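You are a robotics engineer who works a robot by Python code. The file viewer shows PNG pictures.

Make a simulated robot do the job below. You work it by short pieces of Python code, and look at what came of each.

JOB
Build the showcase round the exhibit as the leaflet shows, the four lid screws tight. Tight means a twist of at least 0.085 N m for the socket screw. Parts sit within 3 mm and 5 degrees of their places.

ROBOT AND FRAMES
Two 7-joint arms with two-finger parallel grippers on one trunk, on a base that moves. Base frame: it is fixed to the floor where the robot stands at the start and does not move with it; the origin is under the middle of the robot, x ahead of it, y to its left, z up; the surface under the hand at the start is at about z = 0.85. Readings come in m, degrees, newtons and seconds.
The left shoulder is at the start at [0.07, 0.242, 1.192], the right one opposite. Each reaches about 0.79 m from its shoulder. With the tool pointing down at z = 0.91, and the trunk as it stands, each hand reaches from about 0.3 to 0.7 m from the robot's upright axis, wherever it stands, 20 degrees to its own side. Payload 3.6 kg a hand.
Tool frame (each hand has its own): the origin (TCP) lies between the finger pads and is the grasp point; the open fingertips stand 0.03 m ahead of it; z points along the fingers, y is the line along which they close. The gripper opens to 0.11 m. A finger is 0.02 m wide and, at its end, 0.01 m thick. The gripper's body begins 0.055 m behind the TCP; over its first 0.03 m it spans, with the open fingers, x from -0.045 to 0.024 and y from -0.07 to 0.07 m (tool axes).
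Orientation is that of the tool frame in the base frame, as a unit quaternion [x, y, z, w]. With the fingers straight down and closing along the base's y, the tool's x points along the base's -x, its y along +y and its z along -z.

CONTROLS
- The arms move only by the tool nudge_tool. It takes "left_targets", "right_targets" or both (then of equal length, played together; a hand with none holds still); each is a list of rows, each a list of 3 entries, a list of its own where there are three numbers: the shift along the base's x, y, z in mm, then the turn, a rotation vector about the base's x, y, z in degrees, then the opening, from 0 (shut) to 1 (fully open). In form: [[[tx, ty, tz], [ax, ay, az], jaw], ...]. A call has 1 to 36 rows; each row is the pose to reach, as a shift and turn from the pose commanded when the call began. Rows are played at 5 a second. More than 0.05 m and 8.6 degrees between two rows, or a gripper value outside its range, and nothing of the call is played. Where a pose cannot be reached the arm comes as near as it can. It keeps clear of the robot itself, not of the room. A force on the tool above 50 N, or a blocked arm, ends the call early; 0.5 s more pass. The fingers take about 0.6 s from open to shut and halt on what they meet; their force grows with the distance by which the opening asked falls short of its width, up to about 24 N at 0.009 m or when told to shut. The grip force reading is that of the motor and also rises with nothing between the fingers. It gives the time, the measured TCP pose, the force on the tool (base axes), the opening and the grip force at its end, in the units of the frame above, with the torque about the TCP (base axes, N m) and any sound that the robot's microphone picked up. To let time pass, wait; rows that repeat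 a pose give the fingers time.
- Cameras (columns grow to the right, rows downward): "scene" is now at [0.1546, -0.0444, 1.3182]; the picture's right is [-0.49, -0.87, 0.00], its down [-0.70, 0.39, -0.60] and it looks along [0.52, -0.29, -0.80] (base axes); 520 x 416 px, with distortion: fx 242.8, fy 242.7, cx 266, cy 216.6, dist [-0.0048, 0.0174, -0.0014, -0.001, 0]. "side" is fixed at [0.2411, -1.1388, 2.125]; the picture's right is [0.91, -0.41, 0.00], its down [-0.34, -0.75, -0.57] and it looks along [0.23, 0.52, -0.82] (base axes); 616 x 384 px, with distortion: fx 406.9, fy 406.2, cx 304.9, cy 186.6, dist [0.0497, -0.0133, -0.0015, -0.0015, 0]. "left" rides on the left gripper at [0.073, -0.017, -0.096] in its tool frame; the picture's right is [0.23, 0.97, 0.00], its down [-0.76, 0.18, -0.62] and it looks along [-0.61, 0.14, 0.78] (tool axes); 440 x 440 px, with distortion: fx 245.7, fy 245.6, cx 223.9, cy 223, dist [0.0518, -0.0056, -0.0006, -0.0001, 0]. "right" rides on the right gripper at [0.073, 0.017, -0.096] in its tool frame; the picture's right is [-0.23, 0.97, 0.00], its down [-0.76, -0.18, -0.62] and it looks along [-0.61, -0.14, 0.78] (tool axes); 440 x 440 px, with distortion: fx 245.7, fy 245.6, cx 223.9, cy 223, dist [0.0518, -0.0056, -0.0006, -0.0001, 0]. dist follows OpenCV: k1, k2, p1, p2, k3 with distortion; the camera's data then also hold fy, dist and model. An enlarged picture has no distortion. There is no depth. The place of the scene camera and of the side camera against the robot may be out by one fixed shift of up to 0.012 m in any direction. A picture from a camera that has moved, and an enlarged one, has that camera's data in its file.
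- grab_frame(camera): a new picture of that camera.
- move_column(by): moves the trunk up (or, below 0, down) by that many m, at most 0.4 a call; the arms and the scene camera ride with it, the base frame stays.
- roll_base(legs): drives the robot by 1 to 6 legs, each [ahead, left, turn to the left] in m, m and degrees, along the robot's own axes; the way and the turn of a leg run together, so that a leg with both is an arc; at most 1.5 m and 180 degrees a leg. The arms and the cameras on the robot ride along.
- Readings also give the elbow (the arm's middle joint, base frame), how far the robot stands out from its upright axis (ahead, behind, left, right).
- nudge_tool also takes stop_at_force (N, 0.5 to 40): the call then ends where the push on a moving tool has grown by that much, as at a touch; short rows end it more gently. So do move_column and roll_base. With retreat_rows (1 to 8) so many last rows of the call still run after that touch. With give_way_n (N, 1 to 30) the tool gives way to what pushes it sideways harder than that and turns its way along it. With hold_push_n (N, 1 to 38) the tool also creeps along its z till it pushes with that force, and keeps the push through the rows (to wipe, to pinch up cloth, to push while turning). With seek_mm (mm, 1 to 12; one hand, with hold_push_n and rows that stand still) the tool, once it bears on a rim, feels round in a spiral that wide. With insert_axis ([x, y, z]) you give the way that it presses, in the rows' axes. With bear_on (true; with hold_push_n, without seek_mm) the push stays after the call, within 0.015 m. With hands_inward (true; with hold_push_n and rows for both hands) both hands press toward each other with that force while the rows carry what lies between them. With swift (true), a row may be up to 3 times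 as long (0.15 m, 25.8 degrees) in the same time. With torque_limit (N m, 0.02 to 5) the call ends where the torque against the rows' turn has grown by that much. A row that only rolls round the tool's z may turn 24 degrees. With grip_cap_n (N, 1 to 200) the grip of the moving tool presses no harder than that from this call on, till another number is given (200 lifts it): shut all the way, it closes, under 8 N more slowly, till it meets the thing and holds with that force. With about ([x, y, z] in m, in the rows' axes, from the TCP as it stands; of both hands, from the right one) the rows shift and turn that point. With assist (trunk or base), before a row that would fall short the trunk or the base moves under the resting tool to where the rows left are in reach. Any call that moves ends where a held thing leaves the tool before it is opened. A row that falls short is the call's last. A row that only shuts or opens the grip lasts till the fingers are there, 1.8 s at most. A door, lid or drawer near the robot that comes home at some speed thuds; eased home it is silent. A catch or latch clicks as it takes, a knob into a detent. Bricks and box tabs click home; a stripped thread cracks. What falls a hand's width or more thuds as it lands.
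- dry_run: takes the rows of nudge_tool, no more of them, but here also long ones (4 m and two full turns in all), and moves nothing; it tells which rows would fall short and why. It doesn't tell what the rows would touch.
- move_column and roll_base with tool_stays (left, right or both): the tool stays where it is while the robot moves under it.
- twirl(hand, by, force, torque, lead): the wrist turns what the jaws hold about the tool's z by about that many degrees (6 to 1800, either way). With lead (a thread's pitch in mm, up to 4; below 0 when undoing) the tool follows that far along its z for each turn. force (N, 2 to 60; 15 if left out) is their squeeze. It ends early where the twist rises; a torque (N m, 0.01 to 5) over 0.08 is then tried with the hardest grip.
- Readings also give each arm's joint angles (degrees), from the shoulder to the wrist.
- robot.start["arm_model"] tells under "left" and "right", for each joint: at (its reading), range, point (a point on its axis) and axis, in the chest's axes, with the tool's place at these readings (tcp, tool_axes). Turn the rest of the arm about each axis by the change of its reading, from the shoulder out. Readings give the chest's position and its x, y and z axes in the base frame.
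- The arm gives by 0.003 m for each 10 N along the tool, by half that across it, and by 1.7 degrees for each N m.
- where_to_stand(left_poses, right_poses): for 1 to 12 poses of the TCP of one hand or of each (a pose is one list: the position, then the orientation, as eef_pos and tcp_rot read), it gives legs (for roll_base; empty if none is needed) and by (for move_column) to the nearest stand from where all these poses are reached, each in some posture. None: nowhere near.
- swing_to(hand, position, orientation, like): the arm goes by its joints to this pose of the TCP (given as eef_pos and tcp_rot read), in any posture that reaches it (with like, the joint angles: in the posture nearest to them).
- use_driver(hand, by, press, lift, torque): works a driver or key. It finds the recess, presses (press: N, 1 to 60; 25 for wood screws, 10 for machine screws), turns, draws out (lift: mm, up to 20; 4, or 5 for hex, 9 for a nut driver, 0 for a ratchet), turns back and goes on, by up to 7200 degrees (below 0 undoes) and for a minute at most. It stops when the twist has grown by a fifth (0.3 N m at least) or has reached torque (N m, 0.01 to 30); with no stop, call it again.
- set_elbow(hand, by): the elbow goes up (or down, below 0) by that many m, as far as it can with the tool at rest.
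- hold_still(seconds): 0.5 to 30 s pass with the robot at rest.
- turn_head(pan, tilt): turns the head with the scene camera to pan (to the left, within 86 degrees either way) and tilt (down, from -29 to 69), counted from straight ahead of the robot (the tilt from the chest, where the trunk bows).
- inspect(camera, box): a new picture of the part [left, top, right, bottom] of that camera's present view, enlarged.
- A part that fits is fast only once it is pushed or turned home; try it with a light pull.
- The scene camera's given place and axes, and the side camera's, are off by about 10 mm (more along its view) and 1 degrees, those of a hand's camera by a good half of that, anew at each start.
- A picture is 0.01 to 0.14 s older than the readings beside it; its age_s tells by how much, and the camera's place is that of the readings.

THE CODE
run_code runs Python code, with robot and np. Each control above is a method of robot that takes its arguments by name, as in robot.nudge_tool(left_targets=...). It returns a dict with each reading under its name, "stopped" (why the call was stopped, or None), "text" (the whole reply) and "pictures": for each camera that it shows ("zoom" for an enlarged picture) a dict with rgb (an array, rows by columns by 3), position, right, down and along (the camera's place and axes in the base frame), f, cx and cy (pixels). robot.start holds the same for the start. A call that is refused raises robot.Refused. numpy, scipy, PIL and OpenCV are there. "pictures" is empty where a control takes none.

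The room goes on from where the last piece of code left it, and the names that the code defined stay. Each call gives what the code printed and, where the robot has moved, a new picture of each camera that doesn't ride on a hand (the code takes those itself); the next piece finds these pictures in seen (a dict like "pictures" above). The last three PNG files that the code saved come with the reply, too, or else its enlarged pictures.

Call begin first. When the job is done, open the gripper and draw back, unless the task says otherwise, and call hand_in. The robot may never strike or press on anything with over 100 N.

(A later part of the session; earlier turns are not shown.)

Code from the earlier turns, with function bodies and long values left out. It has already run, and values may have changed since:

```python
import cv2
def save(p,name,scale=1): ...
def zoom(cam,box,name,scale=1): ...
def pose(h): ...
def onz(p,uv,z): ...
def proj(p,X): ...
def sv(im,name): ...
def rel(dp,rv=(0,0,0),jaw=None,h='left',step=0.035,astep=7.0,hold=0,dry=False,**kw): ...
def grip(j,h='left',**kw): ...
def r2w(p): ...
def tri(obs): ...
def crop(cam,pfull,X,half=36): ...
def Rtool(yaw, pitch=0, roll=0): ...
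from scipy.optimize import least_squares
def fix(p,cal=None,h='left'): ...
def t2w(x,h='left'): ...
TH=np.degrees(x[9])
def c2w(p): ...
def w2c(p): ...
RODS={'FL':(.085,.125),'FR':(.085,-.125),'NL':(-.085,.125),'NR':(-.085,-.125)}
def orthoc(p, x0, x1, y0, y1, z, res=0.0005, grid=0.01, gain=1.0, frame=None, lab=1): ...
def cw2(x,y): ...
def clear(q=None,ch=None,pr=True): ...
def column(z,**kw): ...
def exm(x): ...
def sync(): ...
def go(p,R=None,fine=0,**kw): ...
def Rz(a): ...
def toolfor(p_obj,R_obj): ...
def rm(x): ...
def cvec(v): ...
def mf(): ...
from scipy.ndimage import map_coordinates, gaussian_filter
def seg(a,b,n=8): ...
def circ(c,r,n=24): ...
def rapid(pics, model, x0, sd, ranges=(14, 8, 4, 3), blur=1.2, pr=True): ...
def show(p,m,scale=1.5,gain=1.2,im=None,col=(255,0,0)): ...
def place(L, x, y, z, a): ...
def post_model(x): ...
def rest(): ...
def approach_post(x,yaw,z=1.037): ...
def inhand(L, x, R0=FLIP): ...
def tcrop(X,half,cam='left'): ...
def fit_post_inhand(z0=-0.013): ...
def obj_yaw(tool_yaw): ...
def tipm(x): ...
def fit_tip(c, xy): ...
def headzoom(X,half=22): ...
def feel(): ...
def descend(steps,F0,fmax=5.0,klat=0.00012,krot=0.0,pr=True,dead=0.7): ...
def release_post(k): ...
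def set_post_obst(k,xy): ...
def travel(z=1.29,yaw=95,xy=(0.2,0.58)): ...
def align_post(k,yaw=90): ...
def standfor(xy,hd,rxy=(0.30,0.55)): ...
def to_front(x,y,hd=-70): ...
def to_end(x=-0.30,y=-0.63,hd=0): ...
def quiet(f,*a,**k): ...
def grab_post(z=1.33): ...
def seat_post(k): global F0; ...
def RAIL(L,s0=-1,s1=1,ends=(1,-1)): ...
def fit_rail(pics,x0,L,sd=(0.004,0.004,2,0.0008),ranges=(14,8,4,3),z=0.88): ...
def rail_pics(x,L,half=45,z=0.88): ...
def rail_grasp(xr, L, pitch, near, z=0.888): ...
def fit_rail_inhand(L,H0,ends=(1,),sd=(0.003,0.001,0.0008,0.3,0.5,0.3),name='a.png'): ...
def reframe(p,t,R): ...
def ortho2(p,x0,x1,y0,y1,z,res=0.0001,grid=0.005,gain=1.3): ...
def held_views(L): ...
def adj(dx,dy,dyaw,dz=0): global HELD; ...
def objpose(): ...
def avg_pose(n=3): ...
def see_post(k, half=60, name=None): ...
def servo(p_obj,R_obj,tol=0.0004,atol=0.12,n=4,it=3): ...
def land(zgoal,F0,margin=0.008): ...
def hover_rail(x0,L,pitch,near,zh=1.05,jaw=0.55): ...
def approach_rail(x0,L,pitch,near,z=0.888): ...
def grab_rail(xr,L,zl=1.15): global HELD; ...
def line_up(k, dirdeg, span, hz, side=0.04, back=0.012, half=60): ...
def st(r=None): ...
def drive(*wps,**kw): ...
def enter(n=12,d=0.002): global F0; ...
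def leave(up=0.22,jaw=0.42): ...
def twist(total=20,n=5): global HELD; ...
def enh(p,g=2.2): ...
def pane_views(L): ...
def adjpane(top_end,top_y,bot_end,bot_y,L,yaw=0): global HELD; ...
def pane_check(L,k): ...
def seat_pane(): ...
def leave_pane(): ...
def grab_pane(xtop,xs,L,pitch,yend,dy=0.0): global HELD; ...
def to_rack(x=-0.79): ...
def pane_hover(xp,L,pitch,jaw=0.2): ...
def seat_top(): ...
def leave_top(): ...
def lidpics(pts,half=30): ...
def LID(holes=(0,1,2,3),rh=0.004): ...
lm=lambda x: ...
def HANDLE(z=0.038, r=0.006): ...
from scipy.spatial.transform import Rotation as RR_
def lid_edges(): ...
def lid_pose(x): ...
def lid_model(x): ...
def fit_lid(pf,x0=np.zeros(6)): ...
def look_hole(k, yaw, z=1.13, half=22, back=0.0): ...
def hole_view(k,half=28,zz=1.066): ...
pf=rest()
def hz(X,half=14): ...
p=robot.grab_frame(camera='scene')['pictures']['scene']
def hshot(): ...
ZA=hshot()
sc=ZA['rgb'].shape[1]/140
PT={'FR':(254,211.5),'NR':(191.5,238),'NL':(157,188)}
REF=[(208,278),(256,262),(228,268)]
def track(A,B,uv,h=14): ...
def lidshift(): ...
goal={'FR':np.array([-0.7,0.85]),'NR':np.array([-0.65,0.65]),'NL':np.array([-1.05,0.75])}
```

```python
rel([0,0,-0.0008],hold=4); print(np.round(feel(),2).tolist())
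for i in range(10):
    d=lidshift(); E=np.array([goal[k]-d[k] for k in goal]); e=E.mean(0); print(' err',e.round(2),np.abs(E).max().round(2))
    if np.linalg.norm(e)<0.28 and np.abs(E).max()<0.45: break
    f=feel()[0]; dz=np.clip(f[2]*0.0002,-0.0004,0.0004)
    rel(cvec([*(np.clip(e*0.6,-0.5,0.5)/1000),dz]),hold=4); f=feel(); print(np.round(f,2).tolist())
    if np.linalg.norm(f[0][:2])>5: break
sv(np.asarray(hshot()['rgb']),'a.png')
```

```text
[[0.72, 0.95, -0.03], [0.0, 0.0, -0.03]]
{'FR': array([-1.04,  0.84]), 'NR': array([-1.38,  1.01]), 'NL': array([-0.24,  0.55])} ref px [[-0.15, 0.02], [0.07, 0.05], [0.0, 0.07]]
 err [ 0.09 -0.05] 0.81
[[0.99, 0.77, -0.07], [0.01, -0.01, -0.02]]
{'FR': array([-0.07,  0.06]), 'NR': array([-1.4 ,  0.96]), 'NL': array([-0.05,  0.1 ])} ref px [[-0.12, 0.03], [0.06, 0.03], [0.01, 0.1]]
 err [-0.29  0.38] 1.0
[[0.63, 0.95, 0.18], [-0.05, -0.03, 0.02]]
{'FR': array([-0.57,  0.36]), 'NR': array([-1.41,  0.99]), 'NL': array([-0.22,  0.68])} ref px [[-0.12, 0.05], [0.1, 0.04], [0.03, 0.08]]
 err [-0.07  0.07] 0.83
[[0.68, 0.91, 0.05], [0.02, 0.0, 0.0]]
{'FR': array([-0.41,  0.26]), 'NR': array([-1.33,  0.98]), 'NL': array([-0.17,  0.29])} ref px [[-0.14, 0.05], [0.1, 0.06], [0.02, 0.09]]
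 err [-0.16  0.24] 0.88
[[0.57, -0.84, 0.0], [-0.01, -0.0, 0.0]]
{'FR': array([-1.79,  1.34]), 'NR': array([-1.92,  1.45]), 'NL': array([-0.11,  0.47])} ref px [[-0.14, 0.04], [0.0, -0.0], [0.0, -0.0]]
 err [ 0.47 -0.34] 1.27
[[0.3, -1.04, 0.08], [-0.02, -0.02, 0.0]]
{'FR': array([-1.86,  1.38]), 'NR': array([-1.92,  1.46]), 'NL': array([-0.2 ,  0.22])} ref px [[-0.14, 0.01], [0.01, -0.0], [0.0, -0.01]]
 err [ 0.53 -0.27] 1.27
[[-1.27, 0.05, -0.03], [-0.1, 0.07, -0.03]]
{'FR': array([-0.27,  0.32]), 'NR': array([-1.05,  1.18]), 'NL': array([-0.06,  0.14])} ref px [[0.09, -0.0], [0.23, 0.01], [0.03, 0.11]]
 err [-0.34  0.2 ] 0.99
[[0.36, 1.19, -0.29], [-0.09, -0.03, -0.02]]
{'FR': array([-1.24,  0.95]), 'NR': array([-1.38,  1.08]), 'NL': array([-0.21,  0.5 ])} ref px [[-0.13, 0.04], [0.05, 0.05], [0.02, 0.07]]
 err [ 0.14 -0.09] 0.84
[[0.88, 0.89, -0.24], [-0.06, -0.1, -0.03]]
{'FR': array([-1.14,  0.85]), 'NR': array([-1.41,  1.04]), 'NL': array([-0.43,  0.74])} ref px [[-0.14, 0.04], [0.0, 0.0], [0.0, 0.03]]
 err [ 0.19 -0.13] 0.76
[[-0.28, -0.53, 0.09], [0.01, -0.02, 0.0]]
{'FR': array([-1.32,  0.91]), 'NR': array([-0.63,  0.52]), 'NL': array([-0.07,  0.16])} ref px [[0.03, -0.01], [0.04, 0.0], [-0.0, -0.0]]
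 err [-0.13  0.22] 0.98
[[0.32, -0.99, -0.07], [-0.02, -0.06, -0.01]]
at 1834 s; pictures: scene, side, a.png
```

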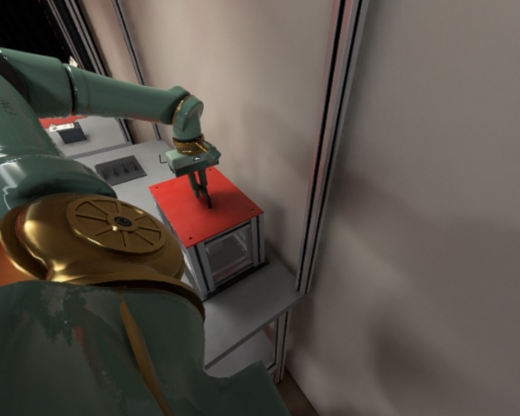

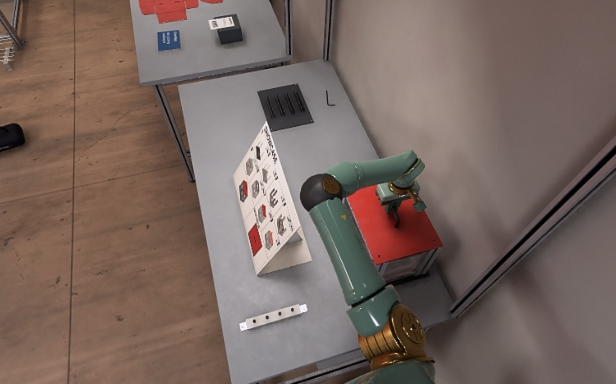

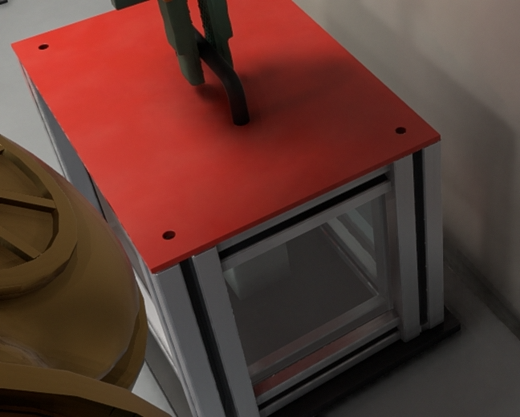

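```python
def track(A,B,uv,h=14):
    a=np.asarray(A['rgb'],float); b=np.asarray(B['rgb'],float); u,v=int((uv[0]-145)*sc),int((uv[1]-175)*sc)
    ga=gaussian_filter(a[...,0],1.2); gb=gaussian_filter(b[...,0],1.2)
    Y,X=np.mgrid[v-h:v+h+1,u-h:u+h+1].astype(float); T=map_coordinates(ga,[Y,X],order=3,prefilter=False)
    f=lambda x:(map_coordinates(gb,[Y+x[1]-10,X+x[0]-10],order=3,prefilter=False)*x[2]+x[3]-T).ravel()
    s=least_squares(f,[10,10,1,1],x_scale=[1,1,.1,10]); return np.array([u,v],float),s.x[:2]-10
d=lidshift(); d=lidshift()
sv(np.hstack([np.asarray(ZA['rgb']),np.asarray(hshot()['rgb'])]),'a.png')
```

```text
{'FR': array([-1.77,  1.56]), 'NR': array([-1.81,  1.81]), 'NL': array([-1.27,  2.01])} ref px [[-0.24, 0.08], [-0.02, 0.08], [-0.01, -0.03]]
{'FR': array([-1.78,  1.53]), 'NR': array([-1.82,  1.79]), 'NL': array([-1.29,  1.98])} ref px [[-0.25, 0.07], [-0.03, 0.06], [0.32, -0.22]]
at 1834 s; pictures: a.png
```

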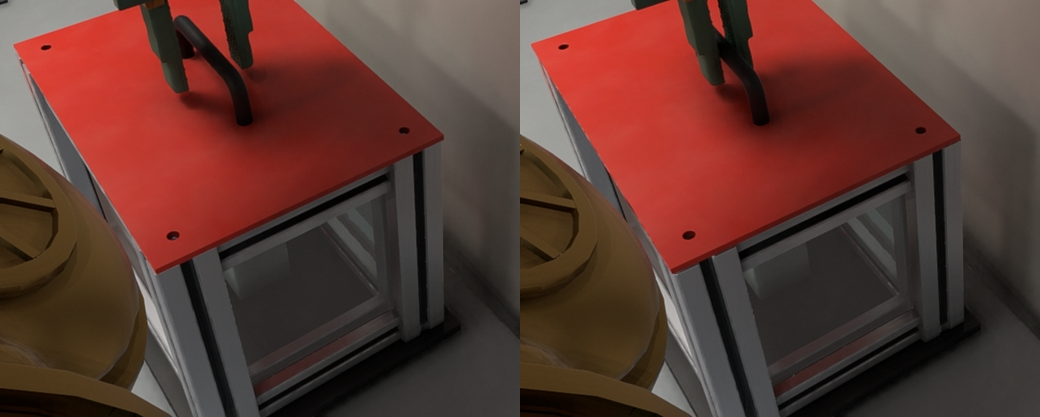

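```python
REF=[(256,262),(213,285),(228,268)]
def lid_err():
    d=lidshift(); A=[];b=[]
    for k in goal:
        x,y=np.array(RODS[k])*1000; A+=[[1,0,-y],[0,1,x]]; b+=list(goal[k]-d[k])
    s=np.linalg.lstsq(np.array(A),np.array(b),rcond=None)[0]; s[2]=np.degrees(s[2]); print(' err',s.round(2)); return s
for i in range(10):
    e=lid_err()
    if np.linalg.norm(e[:2])<0.3 and abs(e[2])<0.12: break
    f=feel()[0]; dz=np.clip(f[2]*0.0002,-0.0004,0.0004)
    rel(cvec([*(np.clip(e[:2]*0.8,-0.9,0.9)/1000),dz]),[0,0,float(np.clip(e[2],-0.2,0.2))],hold=4); f=feel(); print(np.round(f,2).tolist())
    if np.linalg.norm(f[0][:2])>5: break
sv(np.asarray(hshot()['rgb']),'a.png')
```

```text
{'FR': array([-1.81,  1.49]), 'NR': array([-1.86,  1.75]), 'NL': array([-1.34,  1.92])} ref px [[-0.0, 0.06], [0.0, 0.0], [0.17, -0.14]]
 err [ 0.73 -0.88  0.19]
[[-1.0, 0.36, -0.28], [0.09, 0.07, 0.04]]
{'FR': array([-1.08,  1.38]), 'NR': array([-1.06,  1.48]), 'NL': array([-0.79,  1.67])} ref px [[0.34, 0.01], [0.0, 0.0], [0.51, -0.11]]
 err [ 0.08 -0.69  0.14]
[[0.38, 0.86, 0.53], [0.08, 0.01, -0.12]]
{'FR': array([-0.89,  0.54]), 'NR': array([-0.93,  0.52]), 'NL': array([-0.69,  0.54])} ref px [[-0.02, 0.08], [0.0, 0.0], [-0.05, 0.04]]
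 err [-0.04  0.27  0.11]
at 1836 s; pictures: scene, side, a.png
```

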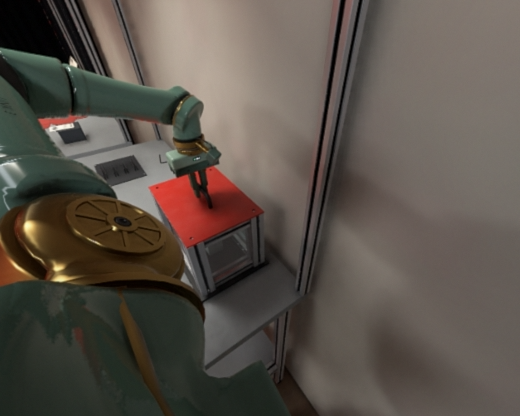

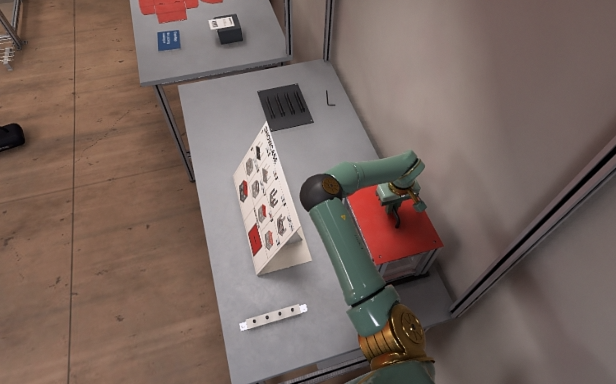

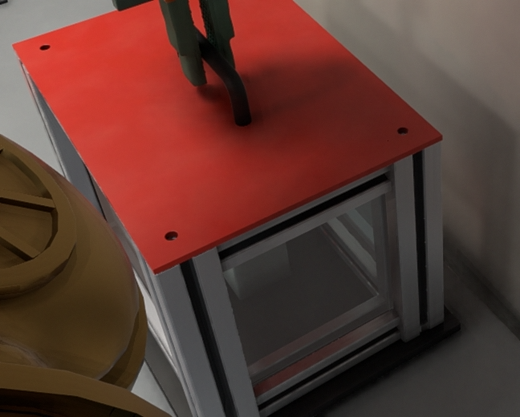

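```python
st(grip(0.36)); lid_err(); st(rel([0,0,0.075],step=0.015,stop_at_force=5))
ims=[]
for k in ('FR','NR'):
    p,R=look_hole(k,90,1.17,back=0.005); st(go(p,R,hold=2)); ims.append(hole_view(k)[1][:,440:])
st(go(c2w([-0.06,-0.02,1.19]),Rtool(TH+180,0))); st(go(c2w([-0.06,0.0,1.19]),Rtool(TH+268,0)))
for k in ('NL','FL'):
    p,R=look_hole(k,270,1.17,back=0.005)
    if w2c(p)[0]>0.075: p=p+cvec([0.075-w2c(p)[0],0,0])
    st(go(p,R,hold=2)); ims.append(hole_view(k)[1][:,440:])
sv(np.vstack([np.hstack([ims[3],ims[0]]),np.hstack([ims[2],ims[1]])]),'a.png')
st(go(c2w([-0.04,0.0,1.22]),Rtool(TH+268,0))); st(go(c2w([-0.04,-0.03,1.24]),Rtool(TH+180,0)))
```

```text
tcp [-0.0007 -0.0006  1.1083] yaw 90.2 z [ 0.004 -0.001 -1.   ] F [1.  0.4 0.4] open 0.0394 g 0.0 q [52, 115, -72, 99, -99, 81, -124]
{'FR': array([-0.77,  0.43]), 'NR': array([-0.82,  0.59]), 'NL': array([-0.51,  0.55])} ref px [[0.11, -0.07], [0.05, -0.0], [-0.37, 0.2]]
 err [-0.2   0.29  0.13]
tcp [-0.0011 -0.0005  1.1821] yaw 90.2 z [ 0.004 -0.001 -1.   ] F [ 0.2  0.  -0.5] open 0.0394 g 0.1 q [49, 119, -60, 98, -99, 94, -131]
tcp [ 0.0664 -0.0561  1.1693] yaw 90.3 z [-0.001  0.001 -1.   ] F [-0.5 -0.7 -0.9] open 0.0394 g 0.0 q [44, 108, -47, 100, -108, 99, -118]
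FR camera at [ 0.0847 -0.1235  1.2607]
tcp [-0.1028 -0.0571  1.1705] yaw 89.7 z [-0.007 -0.    -1.   ] F [ 0.3 -0.2 -0.1] open 0.0394 g 0.1 q [60, 138, -74, 122, -97, 85, -126]
NR camera at [-0.085  -0.1247  1.2621]
tcp [-0.0586 -0.0191  1.189 ] yaw 180.0 z [ 0.004  0.001 -1.   ] F [-0.  -0.6 -0.4] open 0.0394 g 0.0 q [59, 129, -68, 109, -100, 94, -41]
tcp [-0.059  -0.0017  1.192 ] yaw 268.0 z [-0.004 -0.001 -1.   ] F [0.  0.4 0.7] open 0.0394 g 0.0 q [63, 127, -69, 105, -104, 99, 42]
tcp [-0.0671  0.0566  1.1676] yaw 269.9 z [ 0.002 -0.002 -1.   ] F [-0.7 -0.4 -0.3] open 0.0394 g 0.0 q [64, 123, -75, 91, -104, 96, 34]
NL camera at [-0.0847  0.1243  1.2593]
tcp [0.0746 0.0578 1.1699] yaw 270.0 z [ 0.001 -0.003 -1.   ] F [-0.4 -0.3  0.1] open 0.0394 g 0.0 q [48, 98, -46, 70, -121, 112, 33]
FL camera at [0.0574 0.1256 1.2612]
tcp [-0.0409 -0.0004  1.2226] yaw 268.4 z [ 0.     0.002 -1.   ] F [-0.1  0.5 -0.7] open 0.0394 g 0.1 q [62, 125, -62, 101, -107, 107, 40]
tcp [-0.0401 -0.0318  1.2387] yaw 179.7 z [ 0.     0.007 -1.   ] F [-0.6  0.1  0.7] open 0.0394 g 0.2 q [55, 129, -56, 107, -100, 103, -43]
at 1859 s; pictures: scene, side, a.png
```

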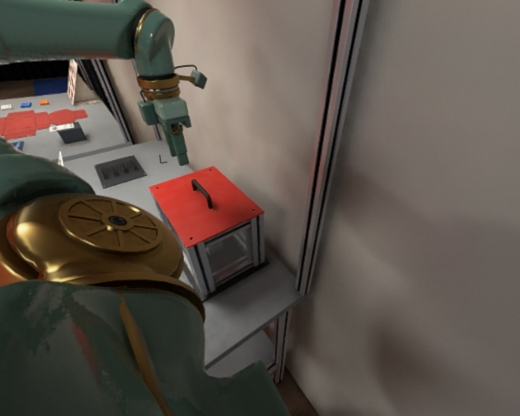

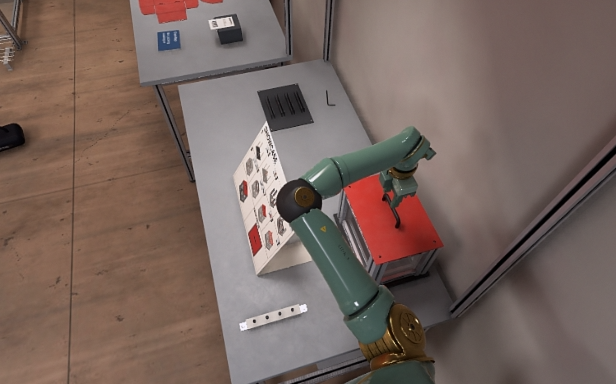

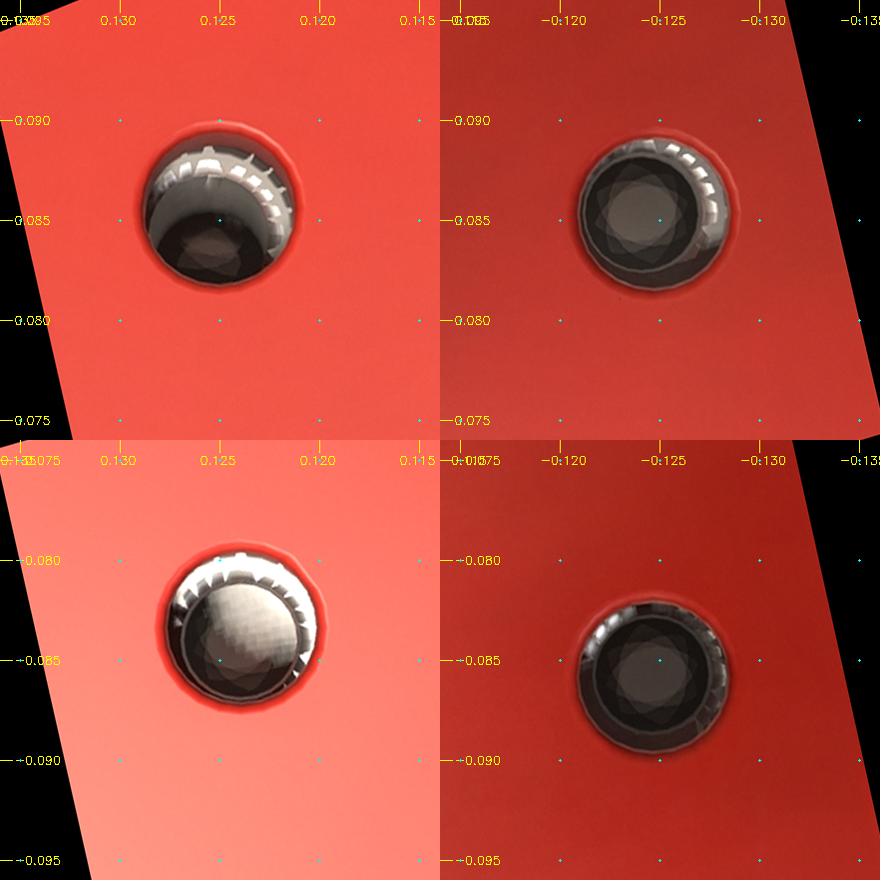

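```python
st(go(r2w([0.26,0.54,1.22]),Rtool(TH+180,0),jaw=0.22))
drive(cw2(-0.36,-0.68),cw2(-0.68,-0.68)); drive((TH+0,))
column(1.20); st(); clear()
st(go(c2w([-0.385,-0.138,1.00]),Rtool(TH+180,0),hold=2)); clear()
pf=rest(); save(pf,'a.png',2)
sv(orthoc(fix(pf),-0.50,-0.30,-0.18,-0.10,0.885,res=0.00025,grid=0.01,gain=1.2,lab=2),'b.png')
PS1=[fix(crop('left',pf,c2w([x,-0.138,0.88]),22)) for x in (-0.348,-0.387,-0.426)]
sv(np.hstack([np.asarray(c['rgb']) for c in PS1]),'c.png')
```

```text
tcp [ 0.0345 -0.1038  1.2205] yaw 180.4 z [-0.003 -0.002 -1.   ] F [ 0.2  0.  -0.2] open 0.0247 g 0.0 q [49, 115, -44, 112, -106, 106, -24]
base [-0.6793 -0.6804 -4.7069] None []
base [-0.6778 -0.6838 -0.4069] None []
chest [0.032, -1.2715, 1.1982] None
tcp [-0.4131 -0.1433  1.0999] yaw 184.9 z [-0.002 -0.002 -1.   ] F [0.3 0.6 0.9] open 0.0247 g 0.0 q [38, 132, -45, 116, -84, 84, -25]
   clearance ['upper:leaflet 0.445', 'fore:leaflet 0.217', 'wrist:leaflet 0.170']
tcp [-0.3834 -0.1359  1.0001] yaw 180.1 z [ 0.003  0.002 -1.   ] F [0.2 0.9 0. ] open 0.0247 g 0.1 q [32, 118, -49, 114, -92, 71, -18]
   clearance ['upper:leaflet 0.380', 'fore:leaflet 0.137', 'wrist:leaflet 0.118']
at 1868 s; pictures: scene, side, a.png, b.png, c.png
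```

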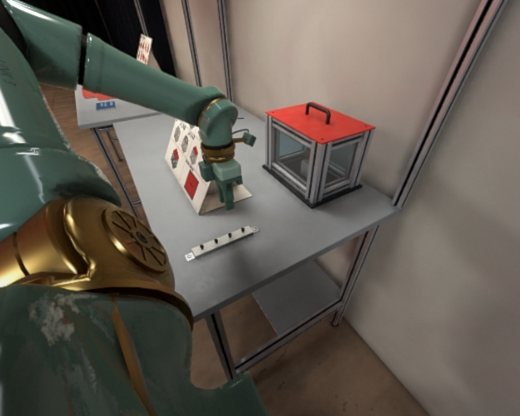

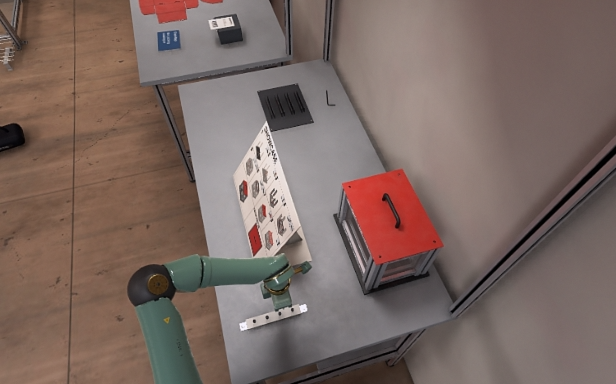

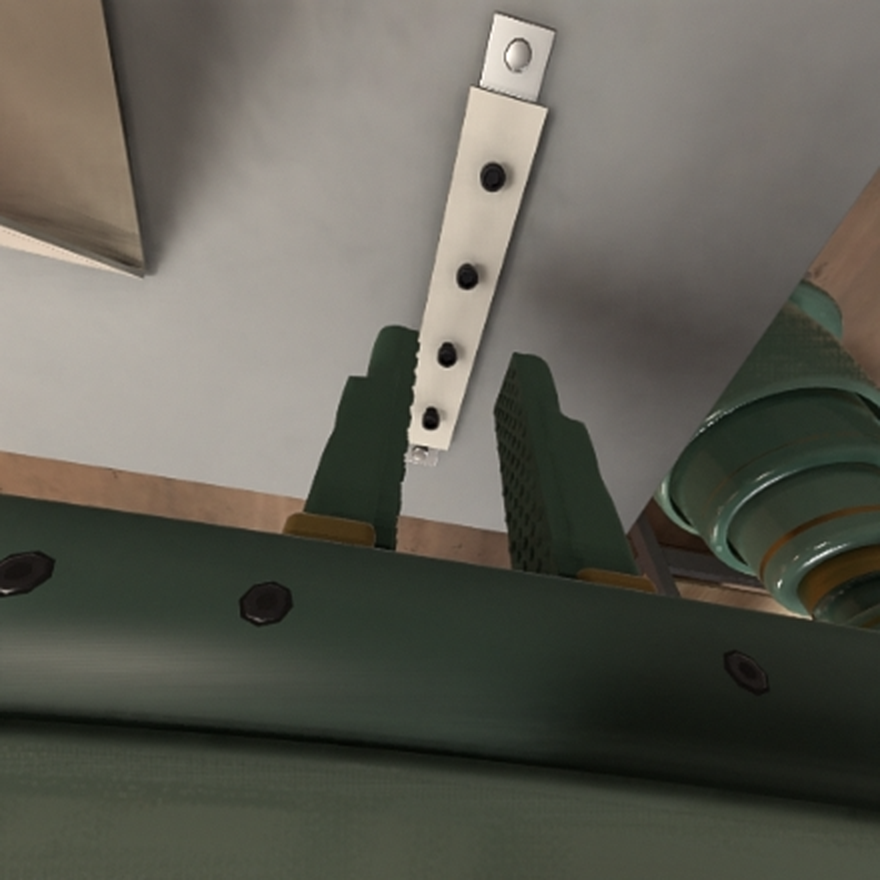

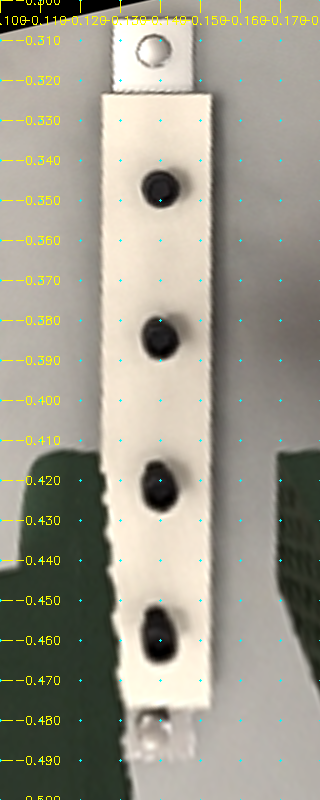

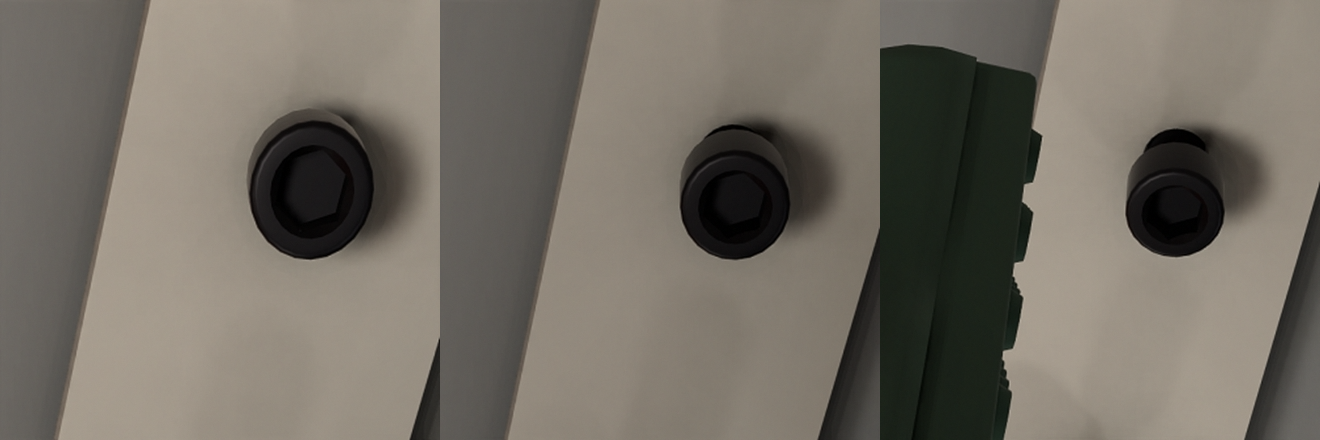

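```python
def head_model(X,cam,r=0.005,h=0.006,ax=np.array([0,0,1.0]),ch=0.0004):
    # silhouette of a cylinder head whose top centre is X, seen from cam
    X=np.array(X,float); d=np.array(cam)-X; d=d-ax*(d@ax); e1=d/np.linalg.norm(d); e2=np.cross(ax,e1); out=[]
    for a in np.radians(np.linspace(100,260,14)):
        P=X+(r-ch*0.3)*(np.cos(a)*e1+np.sin(a)*e2)-ax*ch*0.3; out.append([P,P+1e-4*(-np.sin(a)*e1+np.cos(a)*e2)])
    for s in (1,-1):
        for t in (0.2,0.4,0.6,0.8):
            P=X+s*r*e2-ax*h*t; out.append([P,P-ax*1e-4])
    for a in np.radians([-80,-68,-56,56,68,80]):
        P=X+r*(np.cos(a)*e1+np.sin(a)*e2)-ax*h; out.append([P,P+1e-4*(-np.sin(a)*e1+np.cos(a)*e2)])
    return np.array(out)
st(go(c2w([-0.345,-0.14,0.94]),Rtool(TH+180,0),hold=2)); clear()
pf=rest(); c=fix(crop('left',pf,c2w([-0.348,-0.141,0.87]),28))
def blob(c):
    g=np.asarray(c['rgb'],float).mean(2); m=(gaussian_filter(g,2)<45).astype(np.uint8); n,l,s,ce=cv2.connectedComponentsWithStats(m)
    i=1+np.argmin([np.linalg.norm(ce[j]-220)+(1e3 if s[j,4]<1500 else 0) for j in range(1,n)]); return ce[i]
X=tri([(PS1[0],blob(PS1[0])),(c,blob(c))]); print(X)
X=X[0] if isinstance(X,tuple) else X; X=w2c(X); print(X)
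hm=lambda x,cs:[head_model(c2w(x[:3]),q['position'],r=x[3]) for q in cs]
xs=rapid([PS1[0],c],lambda x:hm(x,[PS1[0],c]),[X[0],X[1],X[2]+0.003,0.005],[0.002,0.002,0.003,0.0005],ranges=(20,12,6,3))
sv(np.hstack([show(q,m,1.5,1.6) for q,m in zip([PS1[0],c],hm(xs,[PS1[0],c]))]),'a.png')
sv(np.asarray(headzoom(c2w([-0.365,-0.14,0.875]),22)) if False else np.asarray(robot.inspect(camera='scene',box=[205,195,265,255])['pictures']['zoom']['rgb']),'b.png')
```

```text
tcp [-0.3448 -0.1415  0.9359] yaw 180.0 z [ 0.001 -0.006 -1.   ] F [-0.4  1.  -0.3] open 0.0247 g 0.0 q [23, 105, -42, 107, -102, 72, -12]
   clearance ['upper:leaflet 0.312', 'fore:leaflet 0.102', 'wrist:leaflet 0.096']
(array([ 0.3747, -0.7726,  0.8629]), [0.06, 0.06])
[-0.3508 -0.143   0.8629]
  fit [-0.35   -0.1422  0.8709  0.0049] inliers 49/56
at 1870 s; pictures: scene, side, a.png, b.png
```

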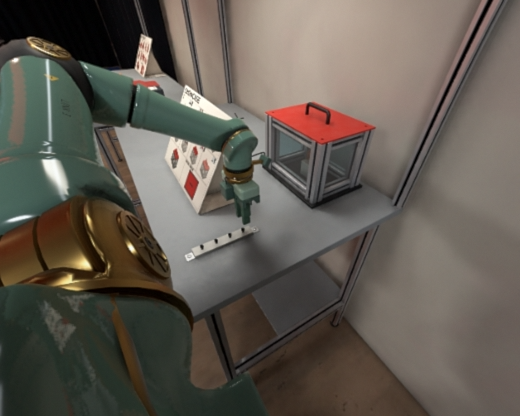

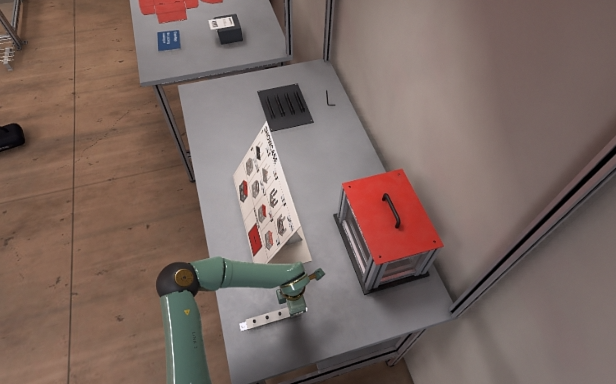

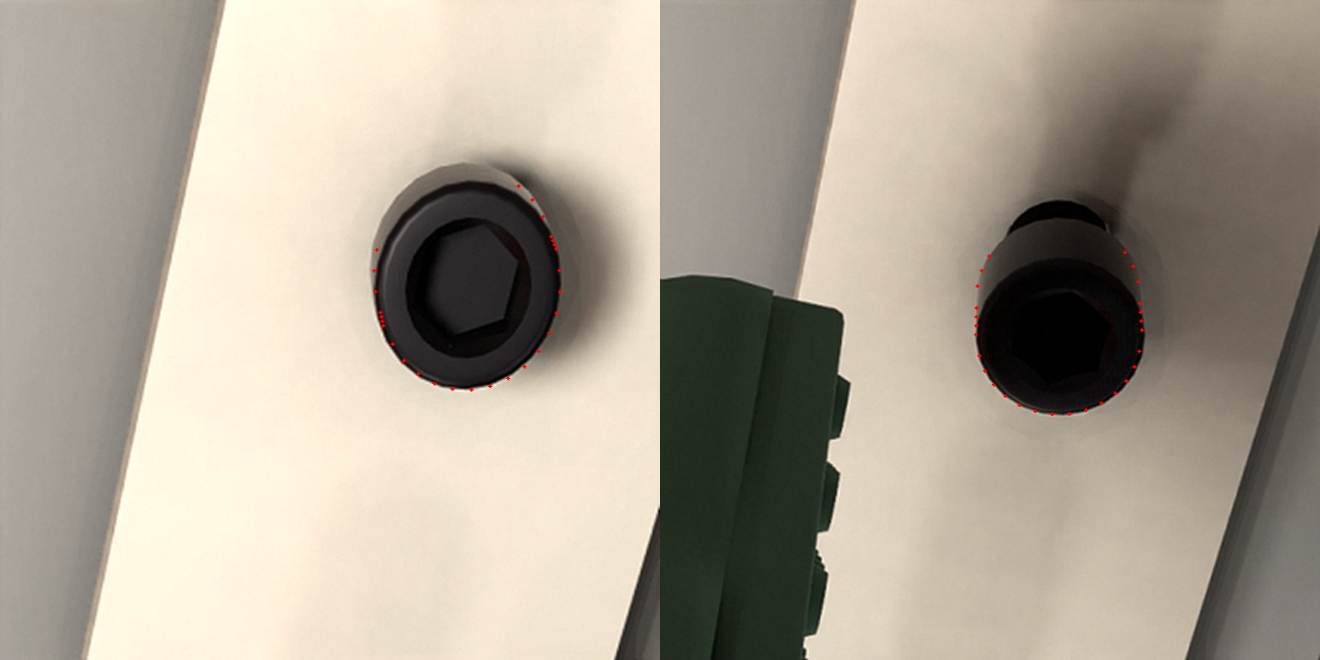

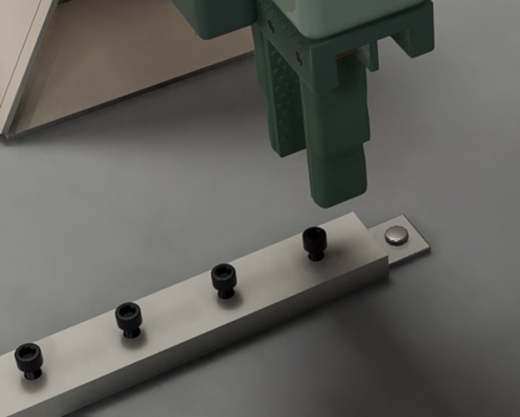

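```python
def touch(step=0.0006,n=16,fmax=2.0):
    rel([0,0,0.0003],hold=4); F0=feel()[0]; out=[]
    for i in range(n):
        rel([0,0,-step],hold=3); sync(); f=feel()[0]-F0; z=pose('left')[0][2]; out.append((round(z,4),round(f[2],1)))
        if f[2]>fmax: break
    print(out); return out
grip(0.0); st(go(c2w([-0.350,-0.142,0.908]),Rtool(TH+180,0),step=0.01,hold=2))
o=touch(fmax=3)
pa,_,_,_=avg_pose(5); print(w2c(pa),feel())
st(rel([0,0,0.008],hold=1)); st(grip(0.2))
```

```text
tcp [-0.3499 -0.1424  0.9086] yaw 180.0 z [-0.003  0.006 -1.   ] F [ 0.  -0.3  0.6] open 0.0001 g 19.2 q [22, 103, -44, 107, -105, 68, -9]
[(np.float64(0.9088), np.float64(0.5)), (np.float64(0.9085), np.float64(-0.1)), (np.float64(0.9085), np.float64(0.4)), (np.float64(0.9081), np.float64(0.1)), (np.float64(0.9085), np.float64(-0.0)), (np.float64(0.9066), np.float64(0.4)), (np.float64(0.9067), np.float64(0.7)), (np.float64(0.9046), np.float64(0.2)), (np.float64(0.904), np.float64(-0.2)), (np.float64(0.904), np.float64(0.3)), (np.float64(0.9035), np.float64(0.5)), (np.float64(0.9035), np.float64(1.2)), (np.float64(0.9036), np.float64(3.6))]
[-0.3511 -0.1429  0.9034] (array([-0.3476,  0.1168,  3.25  ]), array([0.0086, 0.0112, 0.01  ]))
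tcp [-0.3515 -0.142   0.9119] yaw 180.0 z [-0.002  0.006 -1.   ] F [-0.1 -0.1 -0.4] open 0.0001 g 18.8 q [22, 103, -44, 107, -105, 68, -9]
tcp [-0.3513 -0.1419  0.9116] yaw 180.0 z [-0.002  0.006 -1.   ] F [-0.   0.3  0.6] open 0.0219 g 0.0 q [22, 103, -44, 107, -105, 68, -9]
at 1889 s; pictures: scene, side
```

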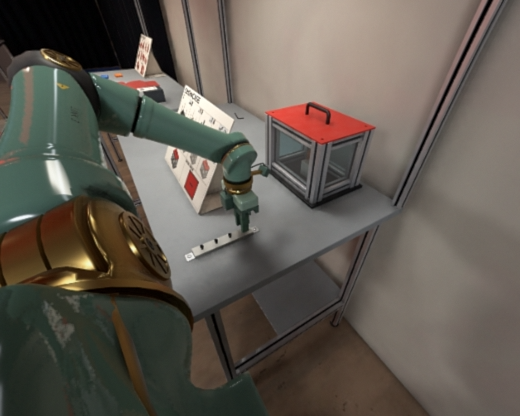

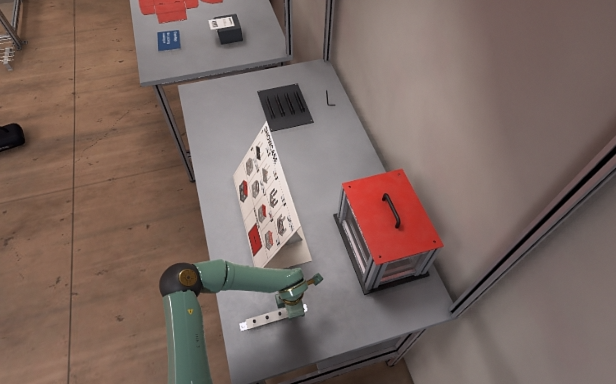

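```python
ZHEAD=0.8725
def see_head(zt,xy=(0,0),half=24,sdz=0.0004,name=None):
    rest(); c=tcrop([xy[0],xy[1],zt+0.003],half)
    up=np.array([0,0,-1.0]); m=lambda x:head_model(x[:3],c['position'],ax=up)
    # coarse start from the dark blob's far edge
    best=None; g=gaussian_filter(np.asarray(c['rgb'],float).mean(2)**0.7,2); gy,gx=np.gradient(g)
    for a in np.arange(-4,4.1,0.4):
        for b in np.arange(-4,4.1,0.4):
            M=m([xy[0]+a/1e3,xy[1]+b/1e3,zt]); u=proj(c,M[:,0]); cen=u.mean(0); n=u-cen; n/=np.linalg.norm(n,axis=1,keepdims=True)
            s=np.sqrt(np.clip(map_coordinates(gx,[u[:,1],u[:,0]],order=1)*n[:,0]+map_coordinates(gy,[u[:,1],u[:,0]],order=1)*n[:,1],0,None)).sum()
            if best is None or s>best[0]: best=(s,a,b)
    x=rapid(c,m,[xy[0]+best[1]/1e3,xy[1]+best[2]/1e3,zt],[0.002,0.002,sdz],ranges=(6,4,3))
    return x,show(c,m(x),1.0,1.6)
def tvec(v): return pose('left')[1].apply(v)
def center_head(ztop,n=4,tol=0.00035,R=None):
    for i in range(n):
        pa,Ra,_,_=avg_pose(3); x,im=see_head(pa[2]-ztop); e=np.array([x[0],x[1]+0.0003,0])
        a=np.degrees((R*Ra.inv()).as_rotvec()) if R is not None else np.zeros(3)
        print('  head in tool mm',(x*1000).round(2),'tilt',a.round(2))
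        if np.linalg.norm(e)<tol and np.abs(a[:2]).max()<0.35: break
        rel(tvec(e),a,hold=3)
    return x,im
R180=Rtool(TH+180,0)
x,im1=center_head(ZHEAD,n=2,tol=0.0008,R=R180)
sync(); st(rel([0,0,0.8965-pose('left')[0][2]],step=0.004,hold=3))
x,im2=center_head(ZHEAD,R=R180); st()
sv(np.hstack([im1,im2]),'a.png')
```

```text
fit [-0.0011 -0.0001  0.042 ] inliers 26/28
  head in tool mm [-1.09 -0.08 42.01] tilt [-0.35 -0.09  0.07]
  fit [ 0.0002 -0.0004  0.0415] inliers 27/28
  head in tool mm [ 0.15 -0.41 41.46] tilt [ 0.34 -0.04  0.01]
tcp [-0.3531 -0.1422  0.8948] yaw 180.0 z [ 0.    -0.006 -1.   ] F [-0.1  0.4  0.3] open 0.0219 g 0.0 q [21, 102, -46, 106, -105, 66, -9]
  fit [ 0.002  -0.0002  0.025 ] inliers 24/28
  head in tool mm [ 2.03 -0.24 24.99] tilt [ 0.37 -0.02  0.03]
  fit [-0.0007 -0.0001  0.0246] inliers 26/28
  head in tool mm [-0.71 -0.06 24.63] tilt [-0.28 -0.19 -0.03]
  fit [-0.0009 -0.0005  0.0246] inliers 25/28
  head in tool mm [-0.88 -0.49 24.65] tilt [-0.01  0.25  0.05]
  fit [0.0005 0.0004 0.0244] inliers 24/28
  head in tool mm [ 0.54  0.43 24.36] tilt [ 0.21 -0.    0.02]
tcp [-0.3518 -0.1419  0.8958] yaw 180.0 z [-0.004  0.002 -1.   ] F [0.2 1.3 0.9] open 0.0219 g 0.0 q [21, 101, -45, 106, -106, 67, -8]
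at 1911 s; pictures: scene, side, a.png
```

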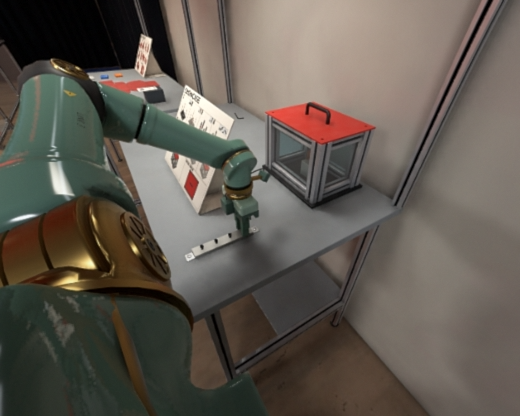

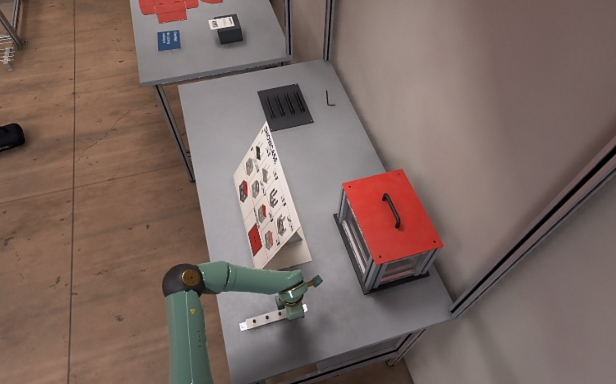

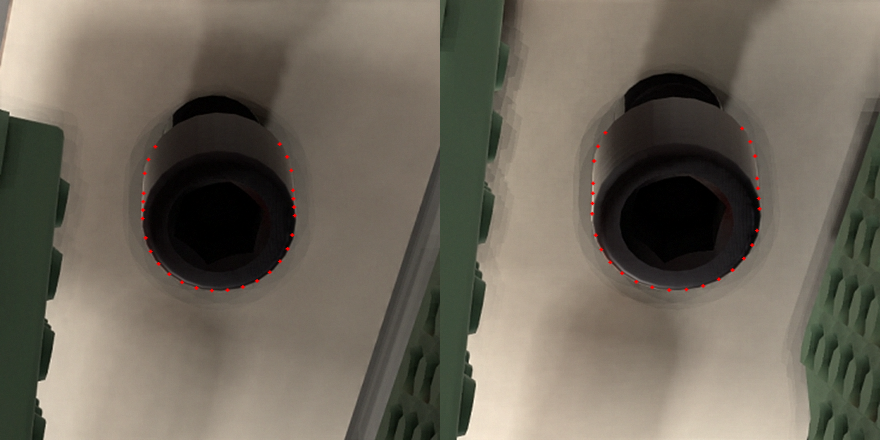

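```python
ZHEAD=0.8715
def center_head(ztop,n=6,tol=0.00045,R=None):
    for i in range(n):
        pa,Ra,_,_=avg_pose(2); x,im=quiet(see_head,pa[2]-ztop); e=np.array([x[0],x[1]+0.0003,0])
        a=np.degrees((R*Ra.inv()).as_rotvec()) if R is not None else np.zeros(3)
        print('  head in tool mm',(x*1000).round(2),'tilt',a.round(2))
        if (abs(e[0])<tol and abs(e[1])<tol*1.3 and np.abs(a[:2]).max()<0.45) or i==n-1: break
        rel(tvec(e)*0.75,a*0.7,hold=3)
    return x,im
x,im2=center_head(ZHEAD,R=R180)
st(grip(0.0)); rel([0,0,0],hold=3); print(np.round(feel(),2).tolist())
c1=tcrop([0,0,0.032],30)
st(rel([0,0,0.016],step=0.003,hold=2)); st(rel([0,0,0.05],step=0.02,hold=2))
c2=tcrop([0,0,0.032],30)
sv(np.hstack([enh(c1,1.6),enh(c2,1.6)]) if False else np.hstack([np.asarray(c1['rgb']),np.asarray(c2['rgb'])]),'a.png')
p=robot.grab_frame(camera='scene')['pictures']['scene']; u=proj(p,t2w([0,0,0.03])); zoom('scene',[int(u[0]-22),int(u[1]-14),int(u[0]+28),int(u[1]+26)],'b.png',2)
```

```text
  head in tool mm [-0.21 -1.52 25.13] tilt [-0.08 -0.22 -0.04]
  head in tool mm [-0.04 -0.41 25.25] tilt [-0.14 -0.19 -0.04]
tcp [-0.3518 -0.1416  0.8956] yaw 180.0 z [-0.004  0.002 -1.   ] F [ 0.1 -0.3  0.1] open 0.0083 g 24.4 q [21, 101, -45, 106, -106, 67, -8]
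[[-0.02, 0.04, -0.06], [0.03, 0.01, -0.02]]
tcp [-0.351  -0.1434  0.9104] yaw 180.0 z [-0.004 -0.002 -1.   ] F [-0.4  0.  -0.9] open 0.0083 g 24.6 q [22, 103, -44, 107, -104, 68, -9]
tcp [-0.3515 -0.1429  0.9599] yaw 180.0 z [-0.004 -0.002 -1.   ] F [ 0.3 -0.1 -0.3] open 0.0083 g 24.0 q [26, 109, -43, 110, -100, 74, -13]
at 1921 s; pictures: scene, side, a.png, b.png
```

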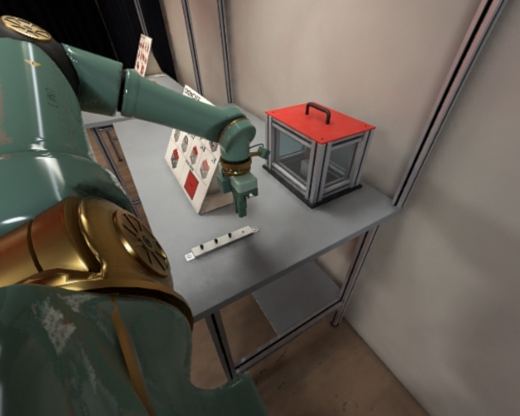

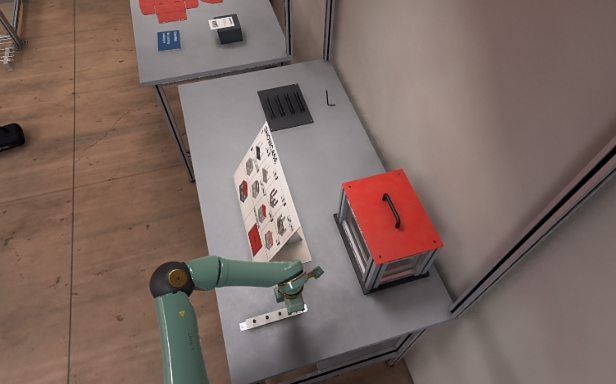

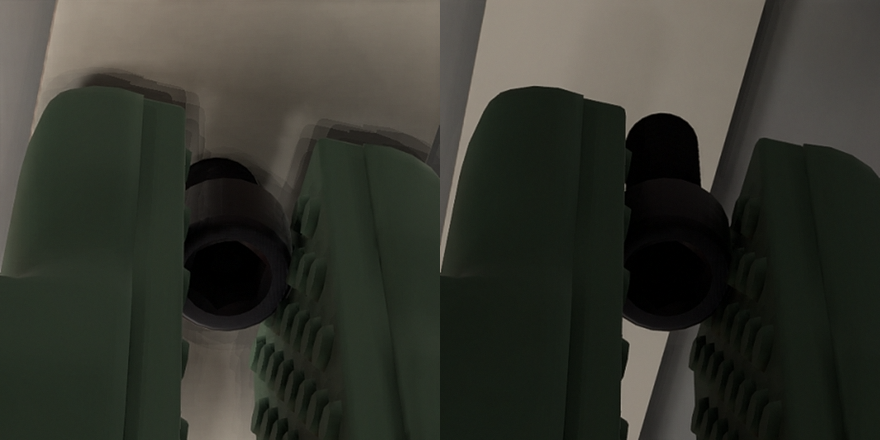

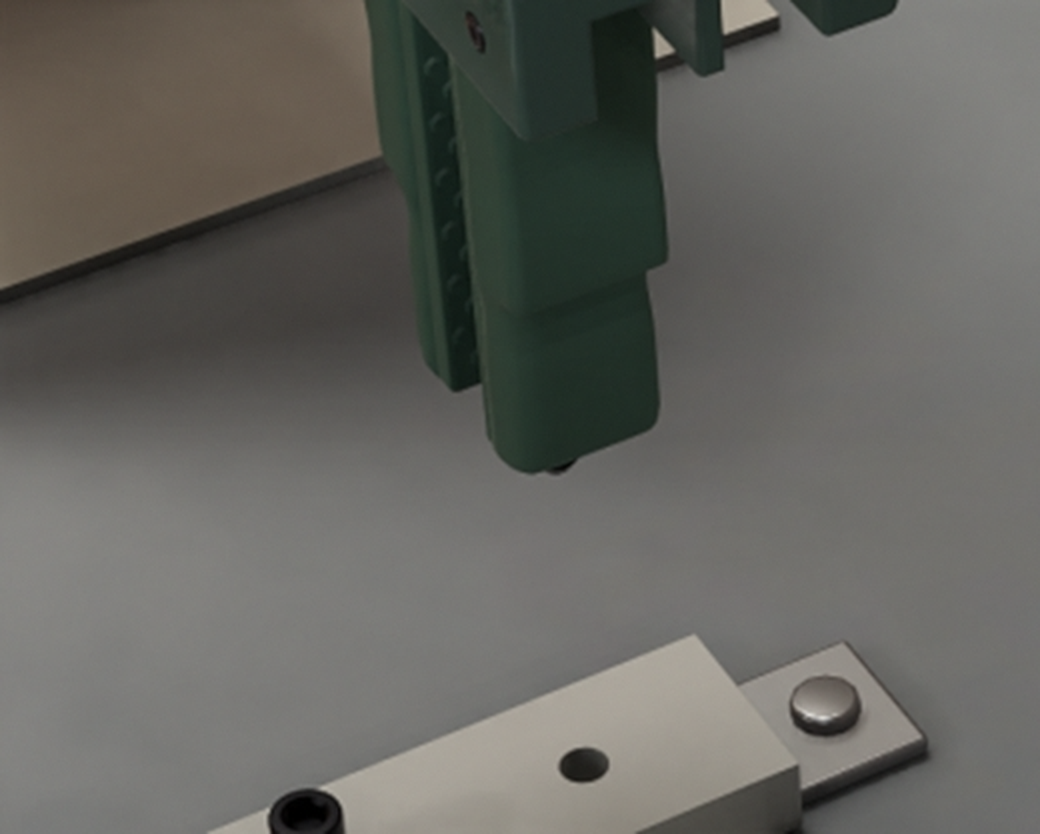

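```python
LS=0.022
def screw_model(x,cam):
    top=np.array(x[:3]); ax=np.array([-x[3],-x[4],-LS]); ax/=np.linalg.norm(ax)   # points from tip to head
    d=np.array(cam)-top; d=d-ax*(d@ax); e1=d/np.linalg.norm(d); e2=np.cross(ax,e1); out=[]
    def arc(C,r,angs):
        for a in np.radians(angs):
            P=C+r*(np.cos(a)*e1+np.sin(a)*e2); out.append([P,P+1e-4*(-np.sin(a)*e1+np.cos(a)*e2)])
    arc(top-ax*0.00012,0.00485,np.linspace(135,225,10))
    arc(top-ax*(LS-0.0006),0.003,np.linspace(-70,70,12))
    for s in (1,-1):
        for t in (0.016,0.017,0.018,0.019,0.020):
            P=top+s*0.003*e2-ax*t; out.append([P,P-ax*1e-4])
    return np.array(out)
def screw_inhand(z0=0.0248):
    c=tcrop([0,0,0.034],26); m=lambda x:screw_model(x,c['position'])
    x=rapid(c,m,[0,-0.0003,z0,0,0],[0.001,0.0002,0.0003,0.001,0.0005],ranges=(12,8,4,3))
    return x,show(c,m(x),1.5,2.2)
xs,im=screw_inhand(); sv(im,'a.png')
HELD=(np.array([xs[0]+xs[3],xs[1]+xs[4],xs[2]+LS]),RR_.from_matrix(np.diag([1.,-1,-1]))); print(HELD[0])
def carry_up():
    sync(); st(rel([0,0,1.09-pose('left')[0][2]])); column(1.32); st(go(r2w([0.27,0.54,1.21]),Rtool(TH+180,0)))
carry_up(); drive(cw2(-0.38,-0.675)); st(); clear()
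```

```text
fit [-0.0002  0.0001  0.0246 -0.0002 -0.0001] inliers 32/32
[-0.0003  0.      0.0466]
tcp [-0.3526 -0.1432  1.0907] yaw 180.0 z [-0.004 -0.002 -1.   ] F [ 0.3  1.1 -0.2] open 0.0083 g 24.4 q [28, 121, -31, 108, -90, 90, -26]
chest [0.002, -1.2666, 1.3212] None
tcp [-0.405  -0.1464  1.209 ] yaw 180.0 z [-0.004  0.001 -1.   ] F [-0.  -0.5 -0.1] open 0.0083 g 24.0 q [24, 127, -37, 112, -84, 81, -25]
base [-0.3793 -0.672  -0.2069] None []
tcp [-0.1077 -0.1381  1.2107] yaw 180.1 z [-0.006 -0.    -1.   ] F [ 0.6  0.3 -0.8] open 0.0083 g 23.7 q [24, 127, -37, 112, -84, 82, -25]
   clearance ['upper:leaflet 0.368', 'fore:framepost 0.219', 'wrist:NR 0.216']
at 1928 s; pictures: scene, side, a.png
```

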